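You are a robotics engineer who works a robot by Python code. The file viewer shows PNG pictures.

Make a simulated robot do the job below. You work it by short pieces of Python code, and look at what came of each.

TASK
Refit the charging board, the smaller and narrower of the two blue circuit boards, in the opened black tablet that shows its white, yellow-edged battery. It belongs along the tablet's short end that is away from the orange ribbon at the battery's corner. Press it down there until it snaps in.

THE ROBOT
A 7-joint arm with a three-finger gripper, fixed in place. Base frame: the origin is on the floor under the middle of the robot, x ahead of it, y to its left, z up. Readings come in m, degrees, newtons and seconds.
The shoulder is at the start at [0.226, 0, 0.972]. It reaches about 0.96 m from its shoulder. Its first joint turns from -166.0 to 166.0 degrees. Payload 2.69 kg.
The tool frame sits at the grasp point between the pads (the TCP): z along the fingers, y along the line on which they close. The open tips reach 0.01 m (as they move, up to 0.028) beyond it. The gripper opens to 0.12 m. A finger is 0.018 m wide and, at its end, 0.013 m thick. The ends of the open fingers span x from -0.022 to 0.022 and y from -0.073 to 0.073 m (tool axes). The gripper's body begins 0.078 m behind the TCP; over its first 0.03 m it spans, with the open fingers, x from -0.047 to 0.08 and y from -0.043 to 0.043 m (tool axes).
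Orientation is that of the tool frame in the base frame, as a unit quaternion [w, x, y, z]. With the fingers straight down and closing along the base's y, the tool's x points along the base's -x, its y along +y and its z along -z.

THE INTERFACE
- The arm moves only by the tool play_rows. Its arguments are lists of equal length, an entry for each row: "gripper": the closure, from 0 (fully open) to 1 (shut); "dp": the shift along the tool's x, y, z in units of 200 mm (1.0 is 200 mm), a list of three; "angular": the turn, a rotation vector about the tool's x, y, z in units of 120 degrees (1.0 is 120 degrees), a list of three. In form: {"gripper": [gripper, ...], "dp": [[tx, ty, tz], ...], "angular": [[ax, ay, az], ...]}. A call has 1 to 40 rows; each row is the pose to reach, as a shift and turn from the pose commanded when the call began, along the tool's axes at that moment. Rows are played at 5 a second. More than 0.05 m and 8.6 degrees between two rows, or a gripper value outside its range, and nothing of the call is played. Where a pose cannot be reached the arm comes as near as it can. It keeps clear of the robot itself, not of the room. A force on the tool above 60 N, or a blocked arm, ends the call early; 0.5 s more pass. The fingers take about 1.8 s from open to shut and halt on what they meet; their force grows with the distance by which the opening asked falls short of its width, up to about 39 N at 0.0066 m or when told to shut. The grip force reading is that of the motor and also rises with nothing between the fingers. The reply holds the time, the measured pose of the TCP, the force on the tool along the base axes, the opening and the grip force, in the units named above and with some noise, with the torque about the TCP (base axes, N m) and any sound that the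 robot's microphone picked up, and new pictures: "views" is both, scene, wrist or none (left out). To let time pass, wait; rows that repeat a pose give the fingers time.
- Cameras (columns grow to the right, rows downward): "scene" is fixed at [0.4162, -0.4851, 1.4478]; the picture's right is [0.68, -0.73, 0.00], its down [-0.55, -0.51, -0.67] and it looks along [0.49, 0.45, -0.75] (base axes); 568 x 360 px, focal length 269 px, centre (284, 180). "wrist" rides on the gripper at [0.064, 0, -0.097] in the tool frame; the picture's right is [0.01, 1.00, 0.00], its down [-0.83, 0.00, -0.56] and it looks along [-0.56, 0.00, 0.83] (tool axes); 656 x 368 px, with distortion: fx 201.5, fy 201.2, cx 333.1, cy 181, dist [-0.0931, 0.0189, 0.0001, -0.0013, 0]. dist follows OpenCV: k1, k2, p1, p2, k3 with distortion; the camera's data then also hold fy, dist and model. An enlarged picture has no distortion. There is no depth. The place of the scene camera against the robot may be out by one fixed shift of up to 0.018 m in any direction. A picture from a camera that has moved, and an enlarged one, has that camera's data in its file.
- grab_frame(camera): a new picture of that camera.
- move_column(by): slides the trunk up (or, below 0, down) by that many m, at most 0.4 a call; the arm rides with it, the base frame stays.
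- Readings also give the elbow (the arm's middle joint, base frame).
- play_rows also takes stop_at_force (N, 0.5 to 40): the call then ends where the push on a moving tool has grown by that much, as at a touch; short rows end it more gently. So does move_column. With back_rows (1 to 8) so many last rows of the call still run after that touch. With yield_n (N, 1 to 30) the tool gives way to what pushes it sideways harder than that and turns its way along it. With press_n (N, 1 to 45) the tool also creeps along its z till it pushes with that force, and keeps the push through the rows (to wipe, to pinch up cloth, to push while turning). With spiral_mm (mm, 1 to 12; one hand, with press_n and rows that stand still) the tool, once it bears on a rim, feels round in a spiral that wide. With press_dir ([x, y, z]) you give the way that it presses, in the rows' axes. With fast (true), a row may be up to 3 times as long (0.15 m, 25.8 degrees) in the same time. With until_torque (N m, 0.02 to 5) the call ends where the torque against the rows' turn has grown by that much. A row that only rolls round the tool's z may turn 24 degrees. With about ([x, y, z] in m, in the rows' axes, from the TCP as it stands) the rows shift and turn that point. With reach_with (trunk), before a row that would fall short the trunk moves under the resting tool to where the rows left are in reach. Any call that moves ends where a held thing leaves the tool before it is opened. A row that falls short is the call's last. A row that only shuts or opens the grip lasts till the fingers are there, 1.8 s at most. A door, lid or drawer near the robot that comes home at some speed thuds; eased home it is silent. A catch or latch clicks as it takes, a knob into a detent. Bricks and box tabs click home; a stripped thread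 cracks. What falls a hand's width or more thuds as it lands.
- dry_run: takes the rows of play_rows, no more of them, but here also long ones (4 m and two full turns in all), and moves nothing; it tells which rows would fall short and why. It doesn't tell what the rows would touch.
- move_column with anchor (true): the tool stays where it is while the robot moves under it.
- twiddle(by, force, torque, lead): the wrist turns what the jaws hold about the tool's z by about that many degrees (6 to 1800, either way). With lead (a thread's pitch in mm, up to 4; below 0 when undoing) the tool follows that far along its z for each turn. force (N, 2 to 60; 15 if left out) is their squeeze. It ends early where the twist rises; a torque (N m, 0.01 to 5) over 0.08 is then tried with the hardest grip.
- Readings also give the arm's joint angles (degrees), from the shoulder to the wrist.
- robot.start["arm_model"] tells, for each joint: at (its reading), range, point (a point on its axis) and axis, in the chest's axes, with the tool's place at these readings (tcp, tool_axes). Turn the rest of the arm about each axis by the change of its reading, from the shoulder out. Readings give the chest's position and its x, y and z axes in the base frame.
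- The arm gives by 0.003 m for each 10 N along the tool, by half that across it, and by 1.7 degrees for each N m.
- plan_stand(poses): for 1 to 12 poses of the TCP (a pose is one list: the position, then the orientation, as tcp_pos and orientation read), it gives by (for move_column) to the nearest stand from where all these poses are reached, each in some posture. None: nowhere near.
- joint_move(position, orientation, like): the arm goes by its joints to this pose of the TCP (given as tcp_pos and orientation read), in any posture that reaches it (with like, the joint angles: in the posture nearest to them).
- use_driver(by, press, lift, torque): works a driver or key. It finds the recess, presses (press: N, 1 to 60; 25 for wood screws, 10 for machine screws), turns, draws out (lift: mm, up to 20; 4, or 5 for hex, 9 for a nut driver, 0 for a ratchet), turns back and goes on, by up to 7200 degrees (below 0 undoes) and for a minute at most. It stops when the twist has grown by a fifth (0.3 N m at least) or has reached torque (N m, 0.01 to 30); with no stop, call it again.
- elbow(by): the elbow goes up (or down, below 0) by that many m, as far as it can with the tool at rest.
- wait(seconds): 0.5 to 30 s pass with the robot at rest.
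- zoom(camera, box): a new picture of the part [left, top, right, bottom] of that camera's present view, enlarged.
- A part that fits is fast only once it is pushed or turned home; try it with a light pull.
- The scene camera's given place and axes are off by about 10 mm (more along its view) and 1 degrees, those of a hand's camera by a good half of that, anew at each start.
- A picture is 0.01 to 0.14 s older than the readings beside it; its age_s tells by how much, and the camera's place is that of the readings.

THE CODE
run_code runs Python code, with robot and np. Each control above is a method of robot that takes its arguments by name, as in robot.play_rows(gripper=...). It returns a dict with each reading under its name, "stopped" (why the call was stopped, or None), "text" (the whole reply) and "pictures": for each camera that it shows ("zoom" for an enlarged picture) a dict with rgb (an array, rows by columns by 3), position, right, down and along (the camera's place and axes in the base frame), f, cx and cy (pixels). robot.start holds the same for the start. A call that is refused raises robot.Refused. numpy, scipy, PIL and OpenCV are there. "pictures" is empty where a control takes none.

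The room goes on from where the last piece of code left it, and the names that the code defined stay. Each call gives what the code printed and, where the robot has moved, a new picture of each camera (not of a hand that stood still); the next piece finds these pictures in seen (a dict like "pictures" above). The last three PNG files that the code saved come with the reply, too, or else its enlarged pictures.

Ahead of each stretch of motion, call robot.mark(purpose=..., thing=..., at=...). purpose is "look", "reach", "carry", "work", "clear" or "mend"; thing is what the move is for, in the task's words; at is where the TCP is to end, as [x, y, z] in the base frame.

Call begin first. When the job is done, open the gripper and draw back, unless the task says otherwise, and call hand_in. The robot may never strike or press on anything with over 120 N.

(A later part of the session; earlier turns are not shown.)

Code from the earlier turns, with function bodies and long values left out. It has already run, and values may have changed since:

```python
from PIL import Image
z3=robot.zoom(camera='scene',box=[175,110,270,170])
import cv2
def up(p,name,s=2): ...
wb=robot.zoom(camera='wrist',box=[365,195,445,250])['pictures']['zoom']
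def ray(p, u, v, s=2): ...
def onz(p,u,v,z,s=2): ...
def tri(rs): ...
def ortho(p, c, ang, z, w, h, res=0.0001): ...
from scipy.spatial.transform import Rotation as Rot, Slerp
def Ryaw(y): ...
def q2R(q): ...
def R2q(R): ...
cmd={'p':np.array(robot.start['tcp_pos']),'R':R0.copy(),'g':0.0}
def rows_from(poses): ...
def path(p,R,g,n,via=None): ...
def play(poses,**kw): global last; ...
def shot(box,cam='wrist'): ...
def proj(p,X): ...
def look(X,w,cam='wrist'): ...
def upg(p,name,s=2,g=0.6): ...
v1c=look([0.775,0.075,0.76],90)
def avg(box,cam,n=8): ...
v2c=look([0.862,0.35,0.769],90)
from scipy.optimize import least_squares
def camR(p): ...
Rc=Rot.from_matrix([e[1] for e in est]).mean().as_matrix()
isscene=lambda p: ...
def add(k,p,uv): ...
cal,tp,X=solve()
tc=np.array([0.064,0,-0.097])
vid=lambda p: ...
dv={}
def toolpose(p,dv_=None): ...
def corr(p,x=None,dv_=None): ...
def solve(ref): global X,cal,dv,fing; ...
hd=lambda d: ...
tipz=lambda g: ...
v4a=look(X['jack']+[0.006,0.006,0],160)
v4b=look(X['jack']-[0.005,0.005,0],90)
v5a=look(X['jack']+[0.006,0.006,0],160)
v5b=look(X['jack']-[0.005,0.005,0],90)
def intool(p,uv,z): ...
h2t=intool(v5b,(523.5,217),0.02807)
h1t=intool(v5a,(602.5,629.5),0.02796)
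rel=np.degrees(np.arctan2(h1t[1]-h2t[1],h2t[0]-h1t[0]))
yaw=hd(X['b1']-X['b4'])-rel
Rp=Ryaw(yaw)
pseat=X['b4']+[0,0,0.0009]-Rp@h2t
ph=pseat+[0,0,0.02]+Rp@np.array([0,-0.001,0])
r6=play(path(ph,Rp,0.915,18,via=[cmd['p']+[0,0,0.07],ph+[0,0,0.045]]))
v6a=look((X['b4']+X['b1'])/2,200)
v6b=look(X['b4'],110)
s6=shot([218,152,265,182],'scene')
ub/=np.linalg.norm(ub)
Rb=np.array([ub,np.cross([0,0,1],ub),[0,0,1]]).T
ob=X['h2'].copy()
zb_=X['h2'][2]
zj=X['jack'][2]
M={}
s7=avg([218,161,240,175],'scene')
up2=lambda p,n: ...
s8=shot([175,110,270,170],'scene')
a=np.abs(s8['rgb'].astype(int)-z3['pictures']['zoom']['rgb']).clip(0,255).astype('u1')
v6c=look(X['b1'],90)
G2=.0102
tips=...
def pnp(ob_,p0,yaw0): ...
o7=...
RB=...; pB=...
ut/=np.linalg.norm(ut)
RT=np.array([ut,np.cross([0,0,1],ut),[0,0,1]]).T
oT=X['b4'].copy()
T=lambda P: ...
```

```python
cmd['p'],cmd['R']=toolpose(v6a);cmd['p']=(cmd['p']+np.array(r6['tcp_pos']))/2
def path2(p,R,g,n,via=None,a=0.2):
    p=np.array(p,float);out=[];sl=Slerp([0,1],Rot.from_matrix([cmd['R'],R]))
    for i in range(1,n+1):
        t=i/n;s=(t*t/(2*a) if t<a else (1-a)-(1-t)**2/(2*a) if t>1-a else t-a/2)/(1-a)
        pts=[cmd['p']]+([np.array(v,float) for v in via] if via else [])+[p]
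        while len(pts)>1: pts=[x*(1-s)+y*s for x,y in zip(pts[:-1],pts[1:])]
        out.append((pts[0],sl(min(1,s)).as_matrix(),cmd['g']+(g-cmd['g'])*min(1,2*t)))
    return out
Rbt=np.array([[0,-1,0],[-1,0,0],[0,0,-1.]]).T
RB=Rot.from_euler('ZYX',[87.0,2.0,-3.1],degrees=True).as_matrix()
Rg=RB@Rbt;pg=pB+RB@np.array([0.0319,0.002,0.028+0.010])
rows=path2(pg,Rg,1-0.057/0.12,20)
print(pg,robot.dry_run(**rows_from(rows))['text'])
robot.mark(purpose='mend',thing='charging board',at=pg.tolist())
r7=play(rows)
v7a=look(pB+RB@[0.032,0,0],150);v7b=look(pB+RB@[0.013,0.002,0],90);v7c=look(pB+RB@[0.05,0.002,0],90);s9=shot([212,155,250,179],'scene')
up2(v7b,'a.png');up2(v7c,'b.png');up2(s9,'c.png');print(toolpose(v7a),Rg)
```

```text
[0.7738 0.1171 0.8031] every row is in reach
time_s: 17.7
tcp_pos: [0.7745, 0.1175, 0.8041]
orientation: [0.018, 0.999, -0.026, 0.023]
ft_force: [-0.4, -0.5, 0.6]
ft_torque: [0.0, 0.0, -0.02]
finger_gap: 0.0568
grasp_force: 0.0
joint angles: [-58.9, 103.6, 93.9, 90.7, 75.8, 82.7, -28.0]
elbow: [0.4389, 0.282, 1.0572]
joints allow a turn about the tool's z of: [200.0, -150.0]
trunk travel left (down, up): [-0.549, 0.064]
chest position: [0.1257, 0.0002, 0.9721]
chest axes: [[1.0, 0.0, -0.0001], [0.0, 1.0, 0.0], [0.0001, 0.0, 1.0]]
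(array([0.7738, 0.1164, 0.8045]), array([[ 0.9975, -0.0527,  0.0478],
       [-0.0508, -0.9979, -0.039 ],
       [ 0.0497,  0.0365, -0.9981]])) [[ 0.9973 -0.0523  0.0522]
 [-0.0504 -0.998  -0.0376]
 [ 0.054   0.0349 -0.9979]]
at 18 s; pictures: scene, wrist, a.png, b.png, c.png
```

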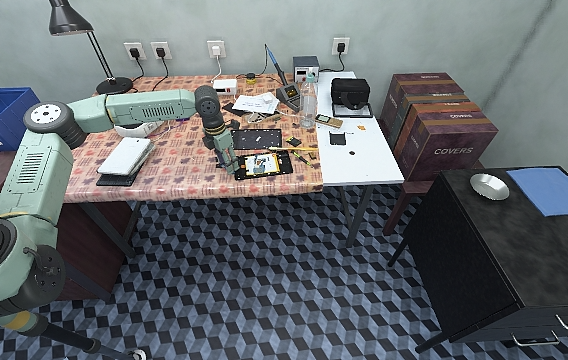

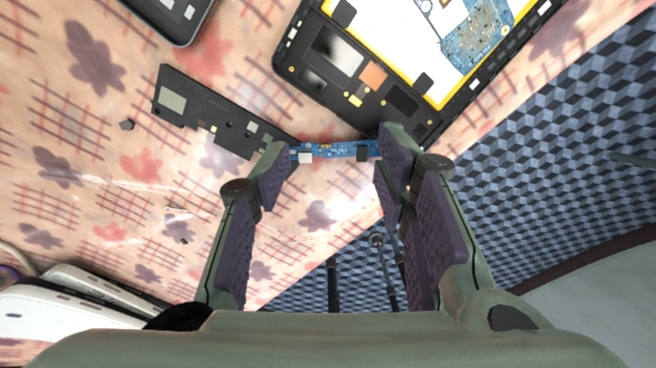

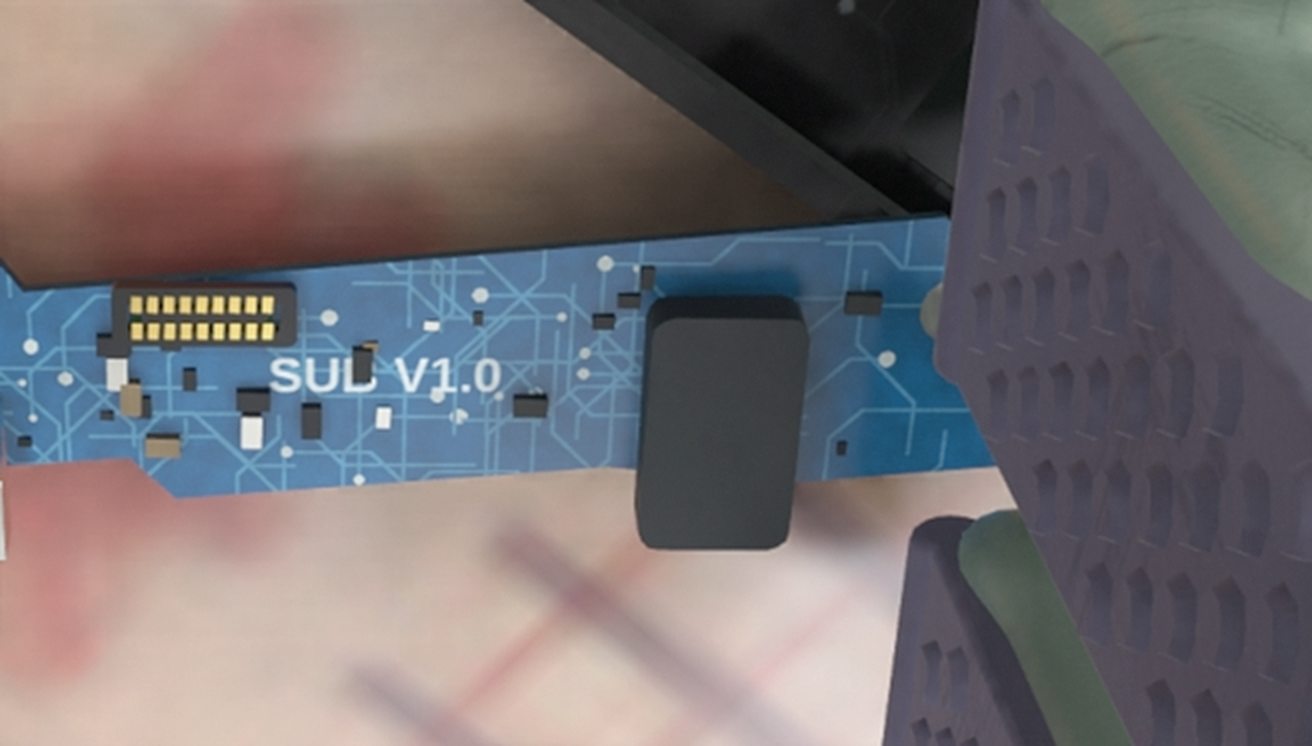

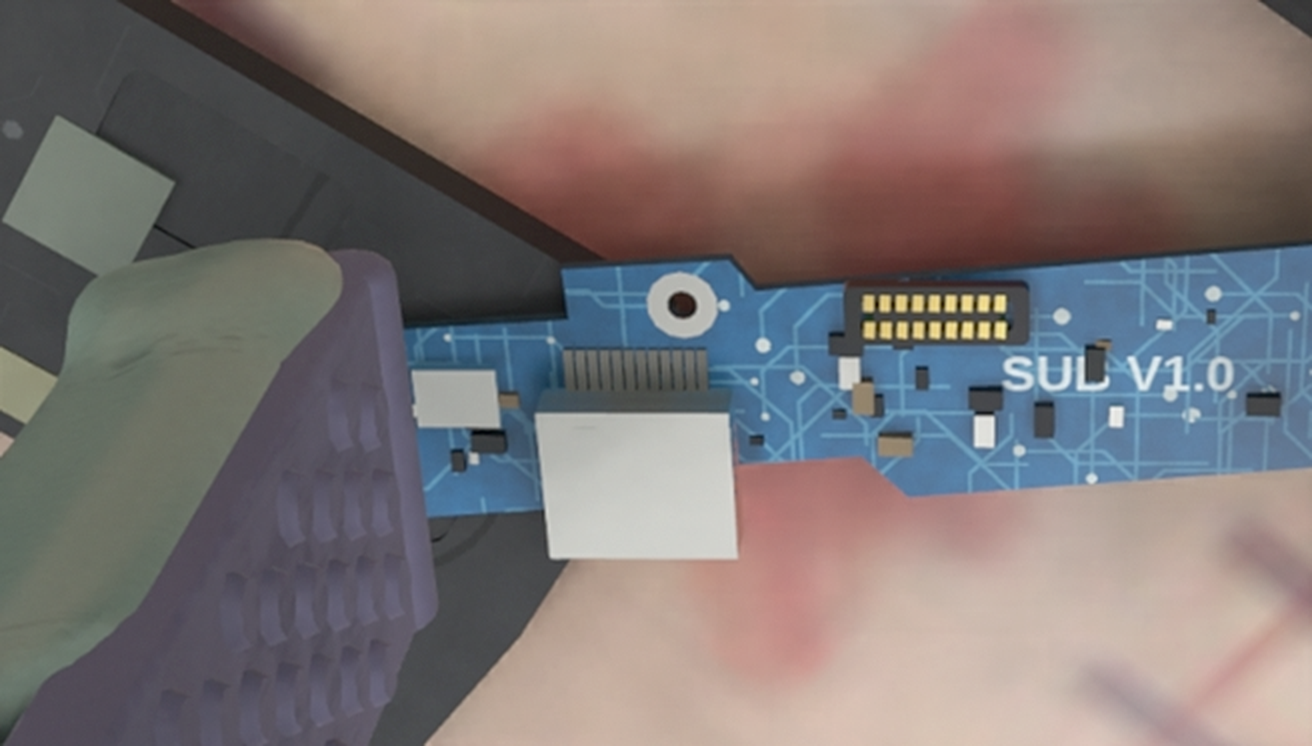

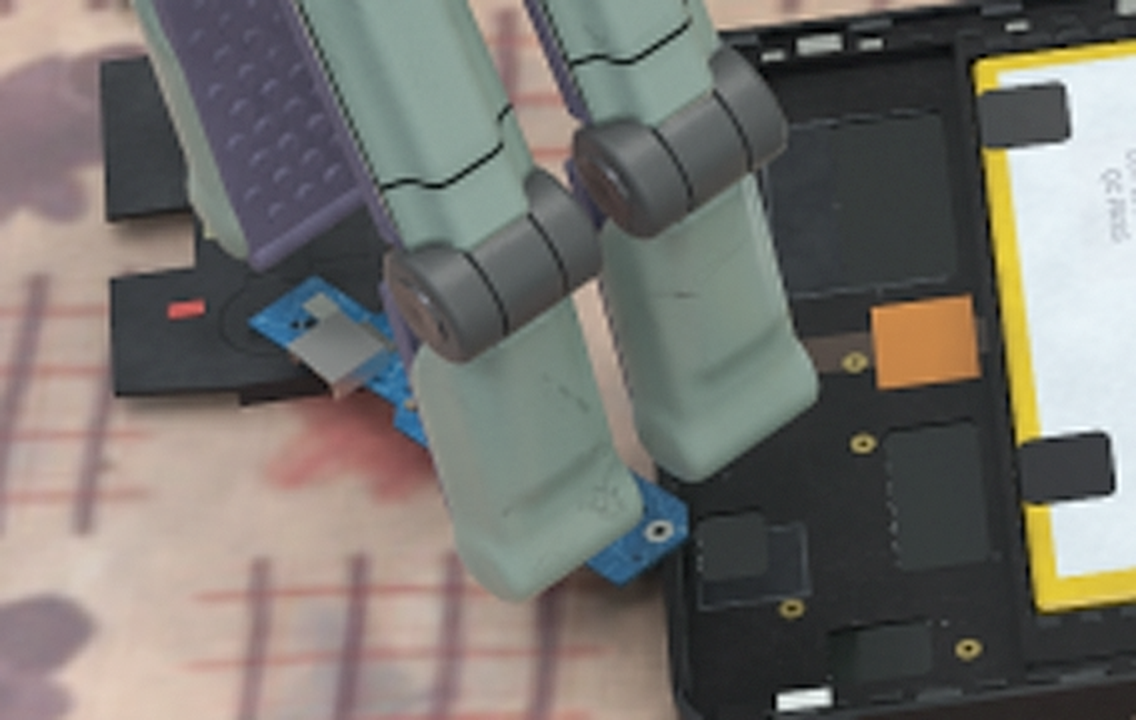

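```python
v7d=look((X['b1']+X['b3'])/2,170);up2(v7d,'a.png')
def ring(p,P,rad=0.0014):
    # centre of a brass ring near the predicted place, in 2x pixels
    q=corr(p);c=proj(q,P);r=rad*q['f']/((P-q['position'])@q['along'])
    im=p['rgb'].astype('f4');y=im[...,0]+im[...,1]-2*im[...,2]
    h=int(2.6*r)+3;x0,y0=int(c[0])-h,int(c[1])-h
    if x0<0 or y0<0 or x0+2*h>=im.shape[1] or y0+2*h>=im.shape[0]: return None
    w=cv2.resize(y[y0:y0+2*h,x0:x0+2*h],None,fx=4,fy=4,interpolation=cv2.INTER_CUBIC)
    from scipy import ndimage as ni
    m=ni.binary_fill_holes(w>max(55,0.55*w[4*h-int(6*r):4*h+int(6*r),4*h-int(6*r):4*h+int(6*r)].max()));L,n=ni.label(m);best=None
    for i in range(1,n+1):
        yy,xx=np.nonzero(L==i);a=len(xx)/16/(np.pi*r*r)
        cc=np.array([x0+(xx.mean()+.5)/4-.5,y0+(yy.mean()+.5)/4-.5])
        if 0.5<a<1.6 and (best is None or np.linalg.norm(cc-c)<np.linalg.norm(best-c)): best=cc
    return None if best is None else best*2+0.5
for k in ('b0','b1','b2','b3','b4','b5'): print(k,ring(v7d,X[k]),proj(corr(v7d),X[k])*2+.5)
```

```text
b0 [117.8453 129.1326] [113.9142 129.7407]
b1 [522.8824 325.367 ] [515.5279 324.7206]
b2 [677.8298 291.5137] [669.1391 291.2765]
b3 [796.3406 388.1481] [787.5634 386.8068]
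b4 None [911.1121 632.3797]
b5 [1144.1599  526.1507] [1133.5349  524.2377]
at 18 s; pictures: a.png
```

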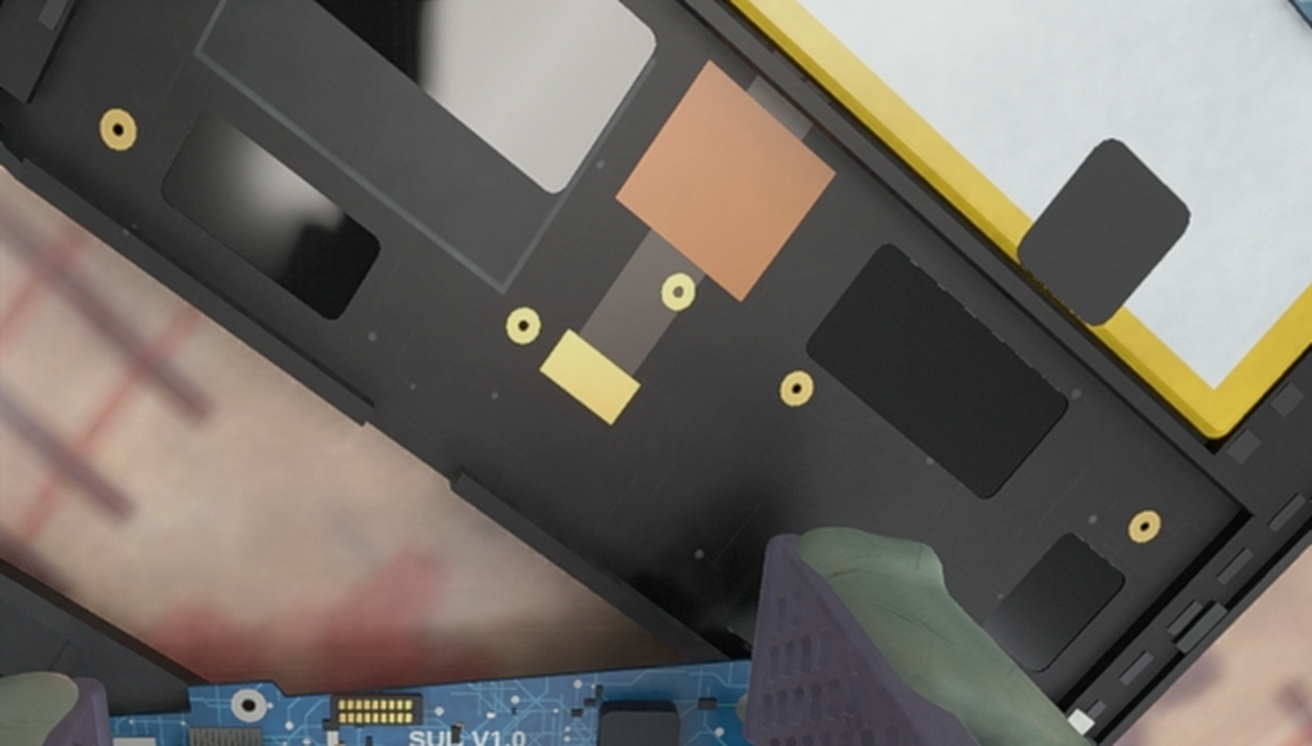

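```python
for k in ('b0','b1','b2','b3','b5'): add(k,v7d,tuple(ring(v7d,X[k])))
G3=.057
tips+=[(v7a,v7c,(391,259),0,1,-1,G3),(v7a,v7c,(438,611),0,-1,-1,G3),(v7a,v7b,(935,368),.013,-1,1,G3),(v7a,v7b,(912,525),-.013,1,1,G3),(v7a,v7d,(768,539),.013,1,1,G3),(v7a,s9,(259,271),0,-1,-1,G3)]
solve(v7a)
ut=X['b1']-X['b4'];ut[2]=0;ut/=np.linalg.norm(ut);RT=np.array([ut,np.cross([0,0,1],ut),[0,0,1]]).T;oT=X['b4'].copy();oT[2]=np.mean([X['b%d'%i][2] for i in range(6)]);print(oT,hd(ut),np.linalg.norm(X['h1']-X['h2']))
for i in range(6): print(i,T(X['b%d'%i]))
M['d3']=Rb.T@(onz(corr(v4b),484.5,560,X['h2'][2])-X['h2']);M['d4']=Rb.T@(onz(corr(v4a),699,434,X['h2'][2])-X['h2'])
o8=[('h1',v7c,(682.5,304.5)),('d2',v7c,(763,345)),('d1',v7b,(886.5,358)),('d3',v7b,(605,264)),('d4',v7b,(358.5,480)),('u1',v7c,(730,412)),('u2',v7c,(738,558)),('u3',v7c,(550,558)),('u4',v7c,(537,412)),('o1',v7c,(907,496)),('i3',v7c,(562,268)),('i2',v7c,(731,261))]
pB,RB=pnp(o7+o8+[('k1',v6b,(971,404)),('k2',v6b,(837,509))],pB,87)
t,R=toolpose(v7a);print(t,cmd['p'])
print('tcp in board',RB.T@(t-pB)*1000,np.degrees(Rot.from_matrix(Rbt.T@RB.T@R).as_rotvec()))
for h in (0,0.003,0.004): print(h,[T(onz(corr(v7d),*uv,oT[2]+h)) for uv in ((451,489),(458,478),(362,426),(370,414),(375,404),(462,469))])
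```

```text
rms 0.532726245529714 3.0452191504004986 cal [-0.0045  0.0006  0.0043  0.0052  0.0012  0.003  -0.0045 -0.0006  0.0002
  0.0084 -0.0037 -0.0122] 0.009113660007222057
{0.0102: array([27.1228, -0.3108]), 0.0198: array([27.9054, -0.3751]), 0.0388: array([28.2115,  0.1449]), 0.0475: array([27.9251,  0.2788]), 0.057: array([27.4095,  0.0561]), 0.12: array([10.2472,  0.219 ])}
{(np.float64(0.5071), np.float64(-0.0562), np.float64(1.0597)): array([ 0.0006, -0.0001,  0.0002,  0.0002,  0.0003, -0.0009]), (np.float64(0.6806), np.float64(0.1194), np.float64(0.9676)): array([-0.0004,  0.0001, -0.0007,  0.0008,  0.0002, -0.0005]), (np.float64(0.748), np.float64(0.0375), np.float64(0.9146)): array([-0.0001, -0.0004,  0.0003, -0.0002, -0.0002,  0.0016]), (np.float64(0.7887), np.float64(0.2785), np.float64(0.9349)): array([-0.0006, -0.0002,  0.0002, -0.001 , -0.0005, -0.0009]), (np.float64(0.8065), np.float64(0.2871), np.float64(0.8914)): array([ 0.0003, -0.0003,  0.0003, -0.0002, -0.0007,  0.001 ]), (np.float64(0.8069), np.float64(0.2858), np.float64(0.8851)): array([ 0.    ,  0.0005, -0.0001,  0.0004, -0.0004, -0.0014]), (np.float64(0.833), np.float64(0.1169), np.float64(0.9045)): array([ 0.0002,  0.0005, -0.0004,  0.001 ,  0.0005, -0.0006])}
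h2 from tip [  56.1043 -202.1699   13.0618] [0.5862 0.4647 0.9732]
[0.7807 0.0663 0.7619] 51.9641668139696 0.049119017797469494
0 [85.3917  7.1716 -0.075 ]
1 [49.1585  0.      0.0364]
2 [39.7161 -9.9063  0.0487]
3 [25.7204 -9.9908 -0.0279]
4 [ 0.      0.     -0.0294]
5 [-10.1234 -19.8656   0.0472]
pose [ 0.776   0.0836  0.7667 87.0533  2.1988 -3.1499] res [-1.4 -1.  -0.9  0.7 -1.1 -1.9  0.1 -1.  -1.4 -1.6  0.   1.6 -4.9 -0.7
 -0.6  0.5 -1.3  0.   2.  -1.2  2.8  0.8  1.6 -0.1 -1.5 -0.6 -0.7 -1.1
  1.9 -2.1 -4.  -0.5 -1.7 -2.6  1.6 -2.  -1.6  0.2  3.5  0.5  5.4  3.2
  8.7  0.4  1.7  2.7  0.  -0.8]
[0.774  0.1168 0.8041] [0.7738 0.1171 0.8031]
tcp in board [31.6782  1.6121 38.853 ] [ 0.1602 -0.3328  0.1159]
0 [array([46.1981, 14.9939,  0.    ]), array([46.2425, 13.8196,  0.    ]), array([56.0696, 15.0676,  0.    ]), array([56.0518, 13.7974,  0.    ]), array([56.16 , 12.832,  0.   ]), array([46.4096, 12.956 ,  0.    ])]
0.003 [array([46.7038, 14.517 ,  3.    ]), array([46.7473, 13.3683,  3.    ]), array([56.3604, 14.5891,  3.    ]), array([56.3429, 13.3466,  3.    ]), array([56.4488, 12.4022,  3.    ]), array([46.9106, 12.5235,  3.    ])]
0.004 [array([46.8724, 14.358 ,  4.    ]), array([46.9155, 13.2179,  4.    ]), array([56.4573, 14.4296,  4.    ]), array([56.44  , 13.1963,  4.    ]), array([56.545 , 12.2589,  4.    ]), array([47.0777, 12.3793,  4.    ])]
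at 18 s; pictures: none, as the robot has not moved
```

```python
pg2=cmd['p']+RB@(np.array([0.0319,0.0022,0.0283])-RB.T@(t-pB))
robot.mark(purpose='mend',thing='charging board',at=pg2.tolist())
r8=play(path(pg2,cmd['R'],cmd['g'],5),stop_at_force=3)
v8b=look(pB+RB@[0.013,0.002,0],90);v8c=look(pB+RB@[0.05,0.002,0],90);s10=shot([212,155,250,179],'scene');v8d=look((X['b1']+X['b3'])/2,180)
up2(v8b,'a.png');up2(v8c,'b.png');up2(s10,'c.png')
def locate(ps):
    # the hand's pose from the brass rings
    ob_=[(p,k,ring(p,X[k])) for p in ps for k in ('b0','b1','b2','b3','b4','b5')];ob_=[o for o in ob_ if o[2] is not None];key=vid(ps[0])
    f=lambda d:np.concatenate([proj(corr(p,cal,{key:d}),X[k])*2+.5-uv for p,k,uv in ob_]+[d[:3]/0.0007,d[3:]/0.002])
    s=least_squares(f,np.zeros(6),x_scale=0.001,loss='soft_l1');dv[key]=s.x;print([o[1] for o in ob_],np.round(s.fun,1));return toolpose(ps[0])
t,R=locate([v8d]);print(t,cmd['p'],'tcp in board',RB.T@(t-pB)*1000,np.degrees(Rot.from_matrix(Rbt.T@RB.T@R).as_rotvec()))
```

```text
time_s: 19.0
tcp_pos: [0.7733, 0.1165, 0.7931]
orientation: [0.018, 0.999, -0.027, 0.023]
ft_force: [-0.5, -0.1, 2.2]
ft_torque: [-0.06, -0.05, -0.01]
finger_gap: 0.0568
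grasp_force: 0.2
joint angles: [-58.9, 102.9, 94.6, 91.2, 76.6, 81.8, -28.2]
elbow: [0.4392, 0.2845, 1.0511]
joints allow a turn about the tool's z of: [200.0, -150.0]
trunk travel left (down, up): [-0.549, 0.064]
chest position: [0.1255, 0.0002, 0.9721]
chest axes: [[1.0, 0.0, 0.0001], [0.0, 1.0, 0.0], [-0.0001, 0.0, 1.0]]
['b0', 'b1', 'b2', 'b3', 'b5'] [ 0.  -0.3 -0.2  0.2 -0.2  0.2  0.2 -0.   0.1  0.1 -1.3  0.6  2.7 -0.1
  0.  -0.4]
[0.7731 0.1163 0.7937] [0.7738 0.1169 0.7926] tcp in board [31.5358  3.0065 28.4226] [ 0.1022 -0.3087  0.223 ]
at 19 s; pictures: scene, wrist, a.png, b.png, c.png
```

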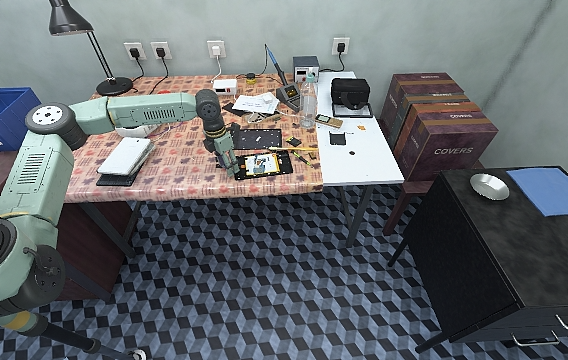

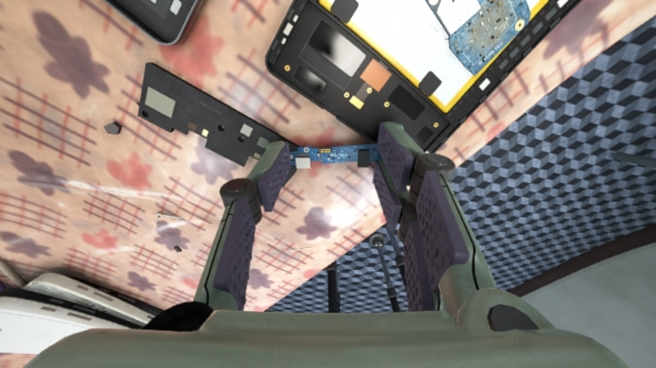

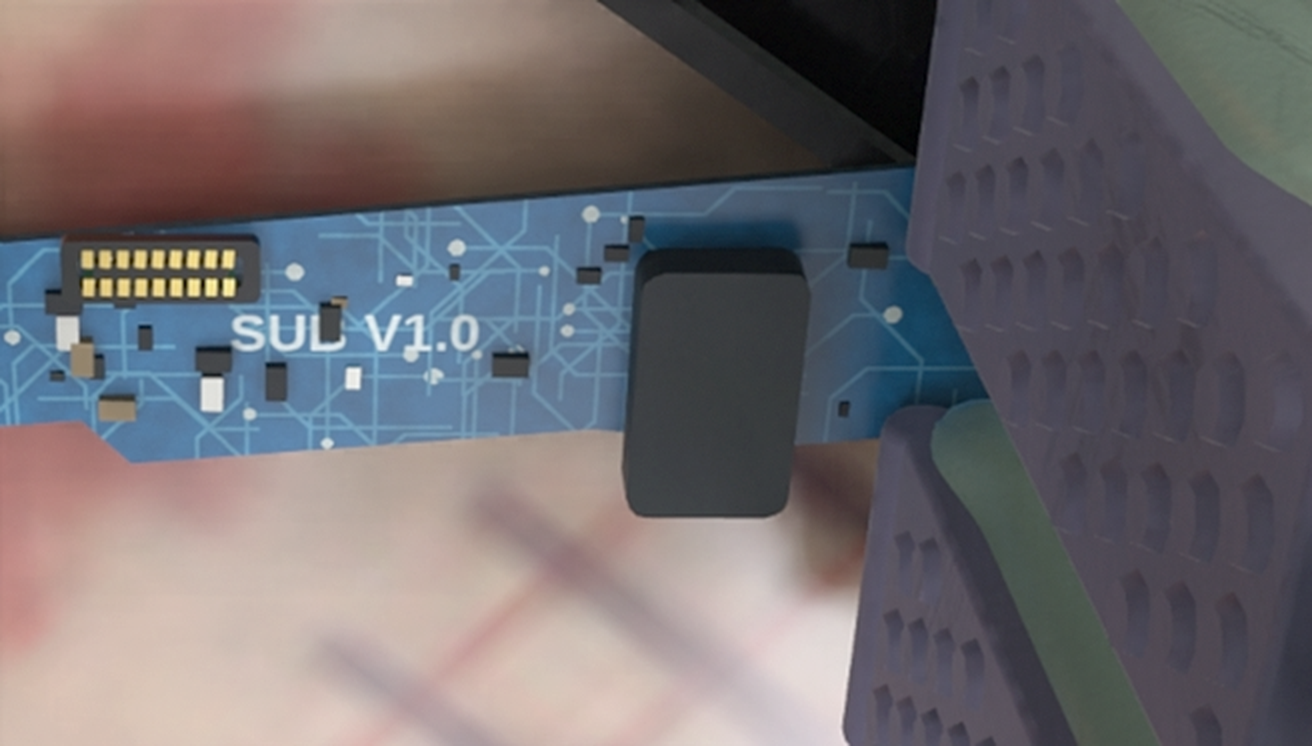

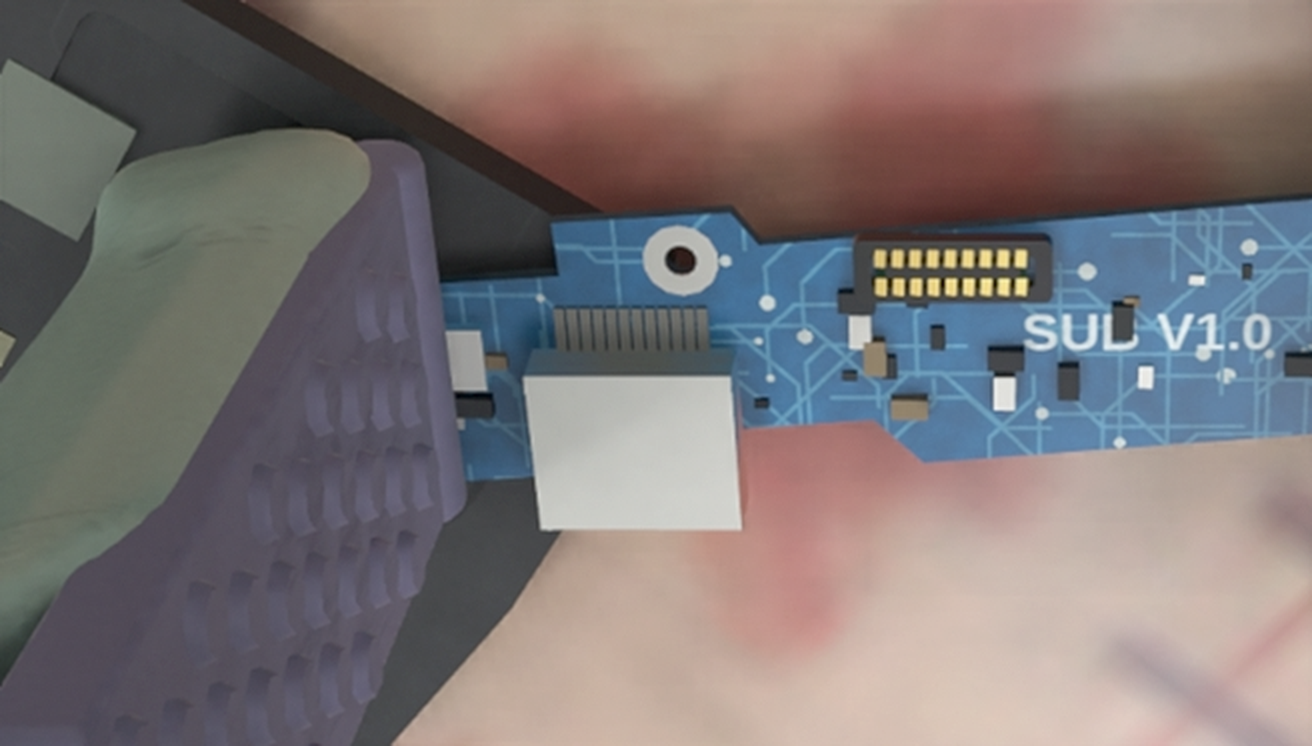

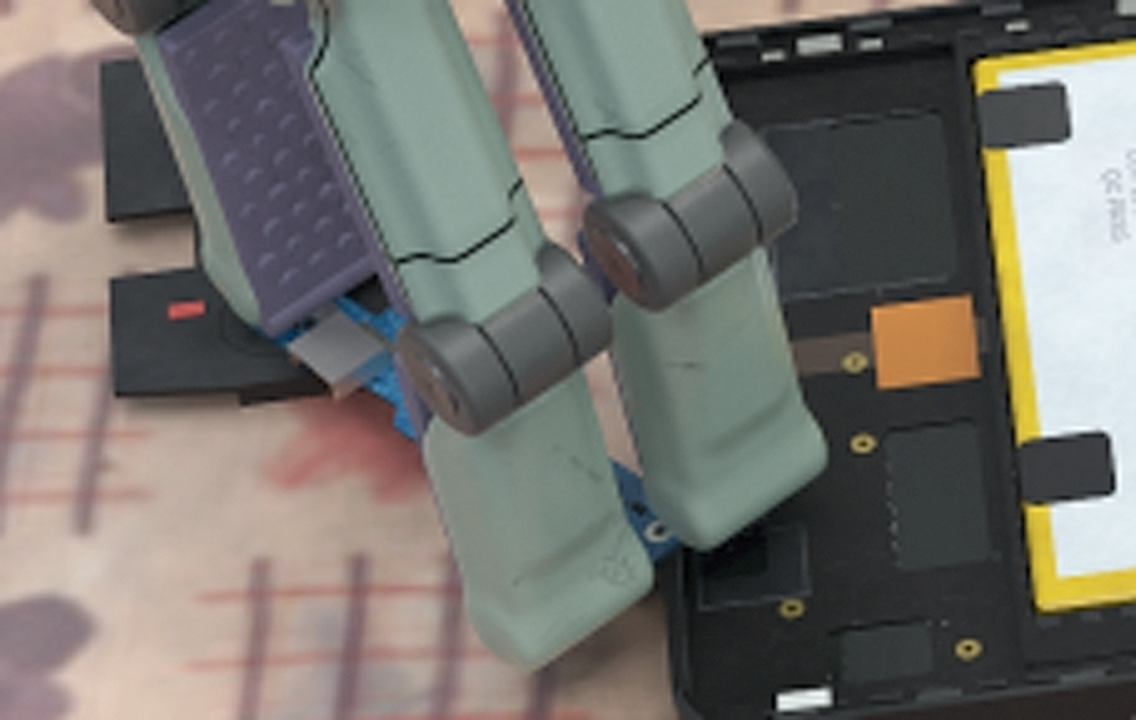

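```python
robot.mark(purpose='mend',thing='charging board',at=cmd['p'].tolist())
r9=play([(cmd['p'],cmd['R'],0.612)]*3)
v9b=look(pB+RB@[0.013,0.002,0],90);v9c=look(pB+RB@[0.05,0.002,0],90);s11=shot([212,155,250,179],'scene');v9d=look((X['b1']+X['b3'])/2,180)
up2(v9b,'a.png');up2(v9c,'b.png');up2(s11,'c.png')
t,R=locate([v9d]);print(t,cmd['p'],'tcp in board',RB.T@(t-pB)*1000,np.degrees(Rot.from_matrix(Rbt.T@RB.T@R).as_rotvec()))
```

```text
time_s: 20.4
tcp_pos: [0.7738, 0.1171, 0.794]
orientation: [0.018, 0.999, -0.027, 0.025]
ft_force: [-0.4, 1.2, 5.5]
mean force: [-0.21, 0.36, 3.18]
ft_torque: [0.01, 0.01, 0.0]
finger_gap: 0.0488
grasp_force: 11.1
joint angles: [-59.0, 102.9, 94.5, 91.3, 76.6, 81.8, -28.1]
elbow: [0.4373, 0.2813, 1.0473]
joints allow a turn about the tool's z of: [200.0, -150.0]
trunk travel left (down, up): [-0.549, 0.064]
chest position: [0.1253, 0.0002, 0.9721]
chest axes: [[1.0, 0.0, 0.0004], [0.0, 1.0, 0.0001], [-0.0004, -0.0001, 1.0]]
['b0', 'b1', 'b2', 'b3', 'b5'] [ 0.  -0.4 -0.1  0.2 -0.1  0.2  0.2 -0.1  0.   0.1  2.2 -0.4  0.9 -0.1
 -0.1 -0.6]
[0.7729 0.1166 0.7944] [0.7738 0.1169 0.7926] tcp in board [31.7562  3.233  29.1917] [ 0.0516 -0.2594  0.2227]
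at 20 s; pictures: scene, wrist, a.png, b.png, c.png
```

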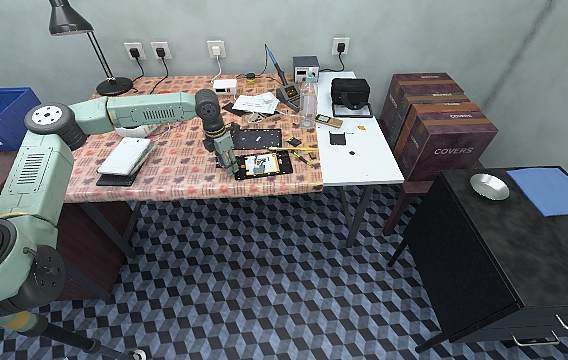

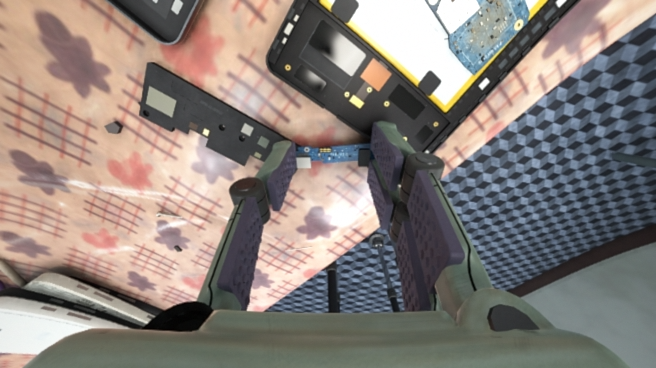

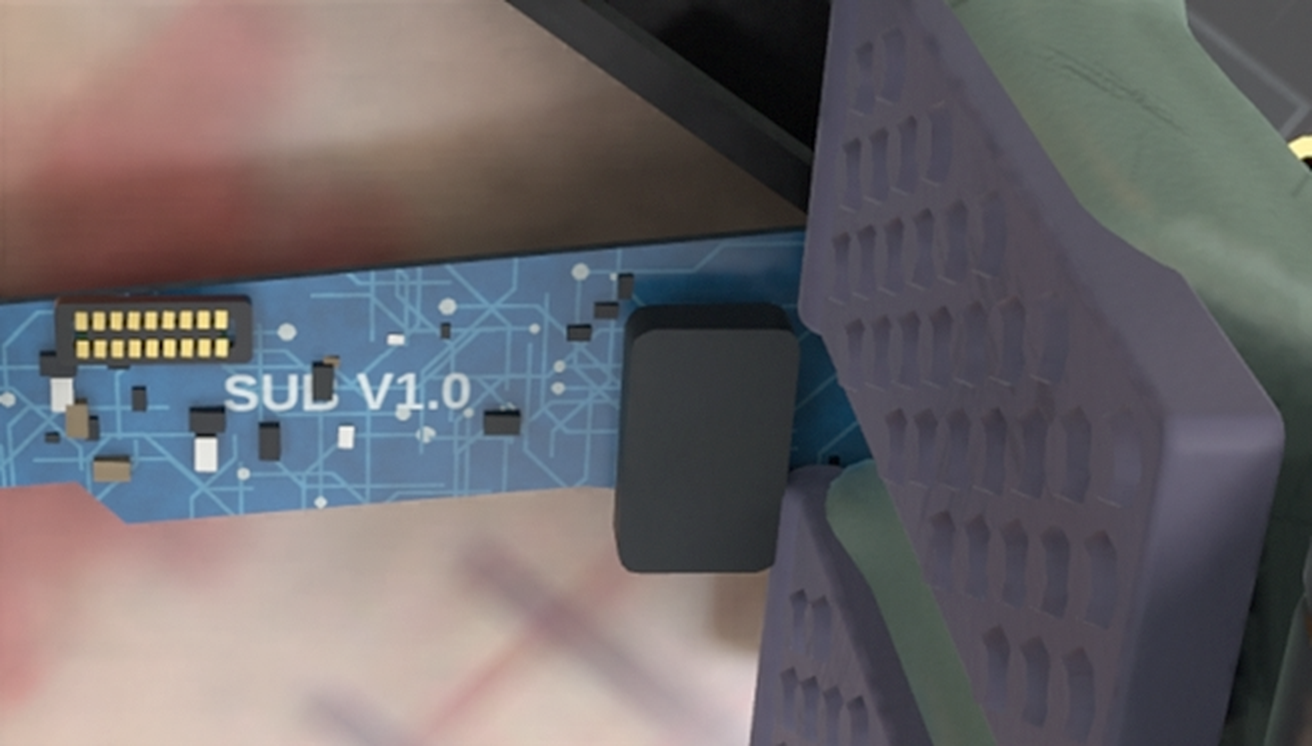

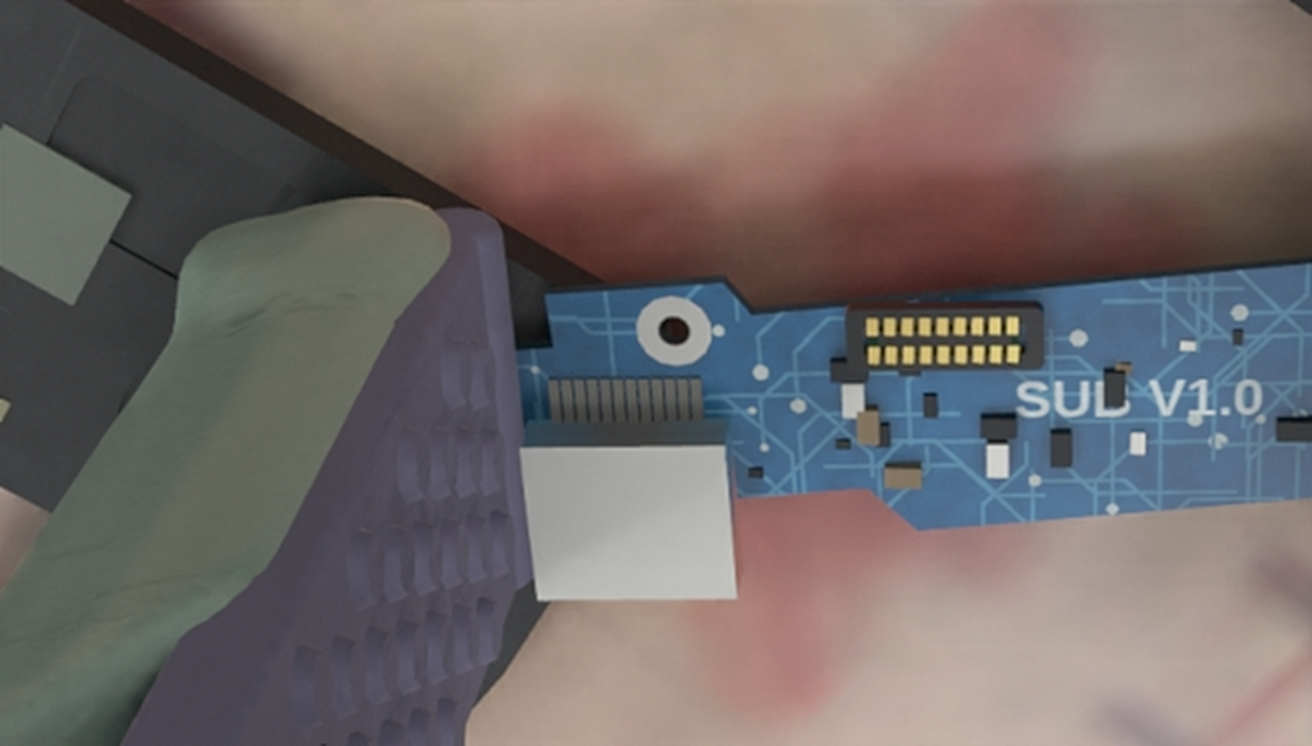

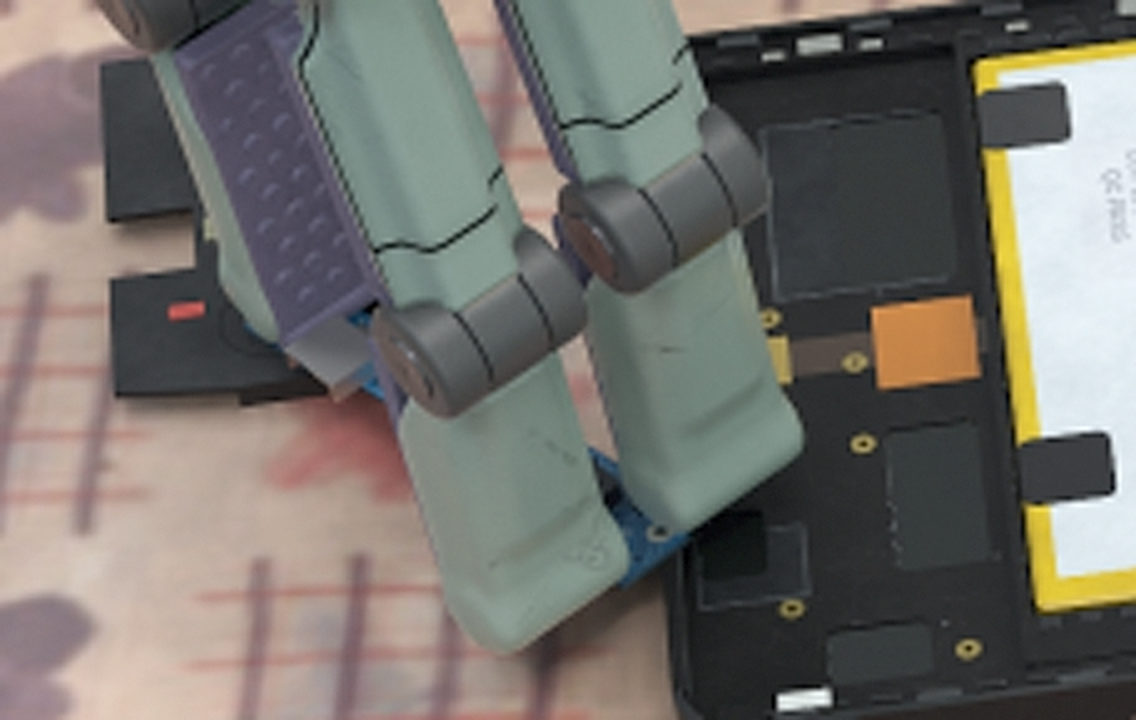

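```python
# board in the tool frame, and a tracker for it
def camtool(p):
    q=dict(p);Rm=Rot.from_rotvec(cal[3:6]).as_matrix()@Rc;q['position']=tc+cal[:3];q['right'],q['down'],q['along']=Rm.T;return q
bp0,bR0=R.T@(pB-t),R.T@RB
def bpose(ob_,bp,bR,sp=0.001,sa=0.02):
    def res(v):
        Rm=bR@Rot.from_rotvec(v[3:]).as_matrix()
        return np.concatenate([(proj(camtool(p),bp+v[:3]+Rm@(M[k] if isinstance(k,str) else k))*2+0.5-uv) for k,p,uv in ob_]+[v[:3]/sp,v[3:]/sa])
    s=least_squares(res,np.zeros(6),x_scale=0.001,loss='soft_l1');print('res',np.round(s.fun,1))
    return bp+s.x[:3],bR@Rot.from_rotvec(s.x[3:]).as_matrix()
o9=[('h1',v9c,(674.5,330.5)),('d2',v9c,(761,372)),('d3',v9b,(580.5,271.5)),('d4',v9b,(320.5,502)),('u1',v9c,(725,446)),('u2',v9c,(737,599)),('u3',v9c,(537,600)),('u4',v9c,(521,448)),('o1',v9c,(917,531))]
bp,bR=bpose(o9,bp0,bR0,0.0004,0.007);print(-bR.T@bp*1000,np.degrees(Rot.from_matrix(bR@Rbt).as_rotvec()))
BOX=[263,108,403,187]
ref=shot(BOX)
Rp=RT@bR.T;pseat=oT+[0,0,0.0008]-Rp@bp
off=np.array([0.0003,0.0004,-0.001])
ph=pseat+RT@[0,-0.0008,0.0058]+off;print(pseat,ph)
robot.mark(purpose='carry',thing='charging board',at=ph.tolist())
p0=cmd['p'].copy();cmd['p']=p0+[0,0,0.004]
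rows=[(cmd['p'].copy(),cmd['R'],cmd['g'])]+path2(ph,Rp,cmd['g'],7,via=[p0+[0,0,0.009],ph+[0,0,0.003]],a=0.3);cmd['p']=p0
r10=play(rows)
v10=shot(BOX);v10d=shot([203,75,423,199]);s12=shot([222,155,260,179],'scene')
up2(v10,'a.png');up2(v10d,'b.png');up2(s12,'c.png')
```

```text
res [ 1.8  1.7  0.7  1.1 -0.3  0.3  1.3 -0.4 -3.8 -1.  -2.7 -2.3  0.  -0.3
 -3.7  0.2  2.4  0.2  0.2  0.2  0.3  0.4 -1.   1. ]
[32.063   3.1856 29.0593] [ 0.3633  0.0816 -0.6304]
[0.7979 0.0935 0.7917] [0.7989 0.0934 0.7965]
time_s: 22.3
tcp_pos: [0.7983, 0.0922, 0.7946]
orientation: [0.0, 0.944, -0.33, -0.002]
ft_force: [0.5, 1.6, 0.3]
ft_torque: [0.0, 0.02, 0.0]
finger_gap: 0.0488
grasp_force: 10.6
joint angles: [-51.1, 101.6, 94.3, 83.5, 77.9, 87.3, 7.0]
elbow: [0.4743, 0.2527, 1.0403]
joints allow a turn about the tool's z of: [160.0, -190.0]
trunk travel left (down, up): [-0.549, 0.064]
chest position: [0.1256, 0.0001, 0.9721]
chest axes: [[1.0, 0.0, -0.0001], [0.0, 1.0, 0.0001], [0.0001, -0.0001, 1.0]]
at 22 s; pictures: scene, wrist, a.png, b.png, c.png
```

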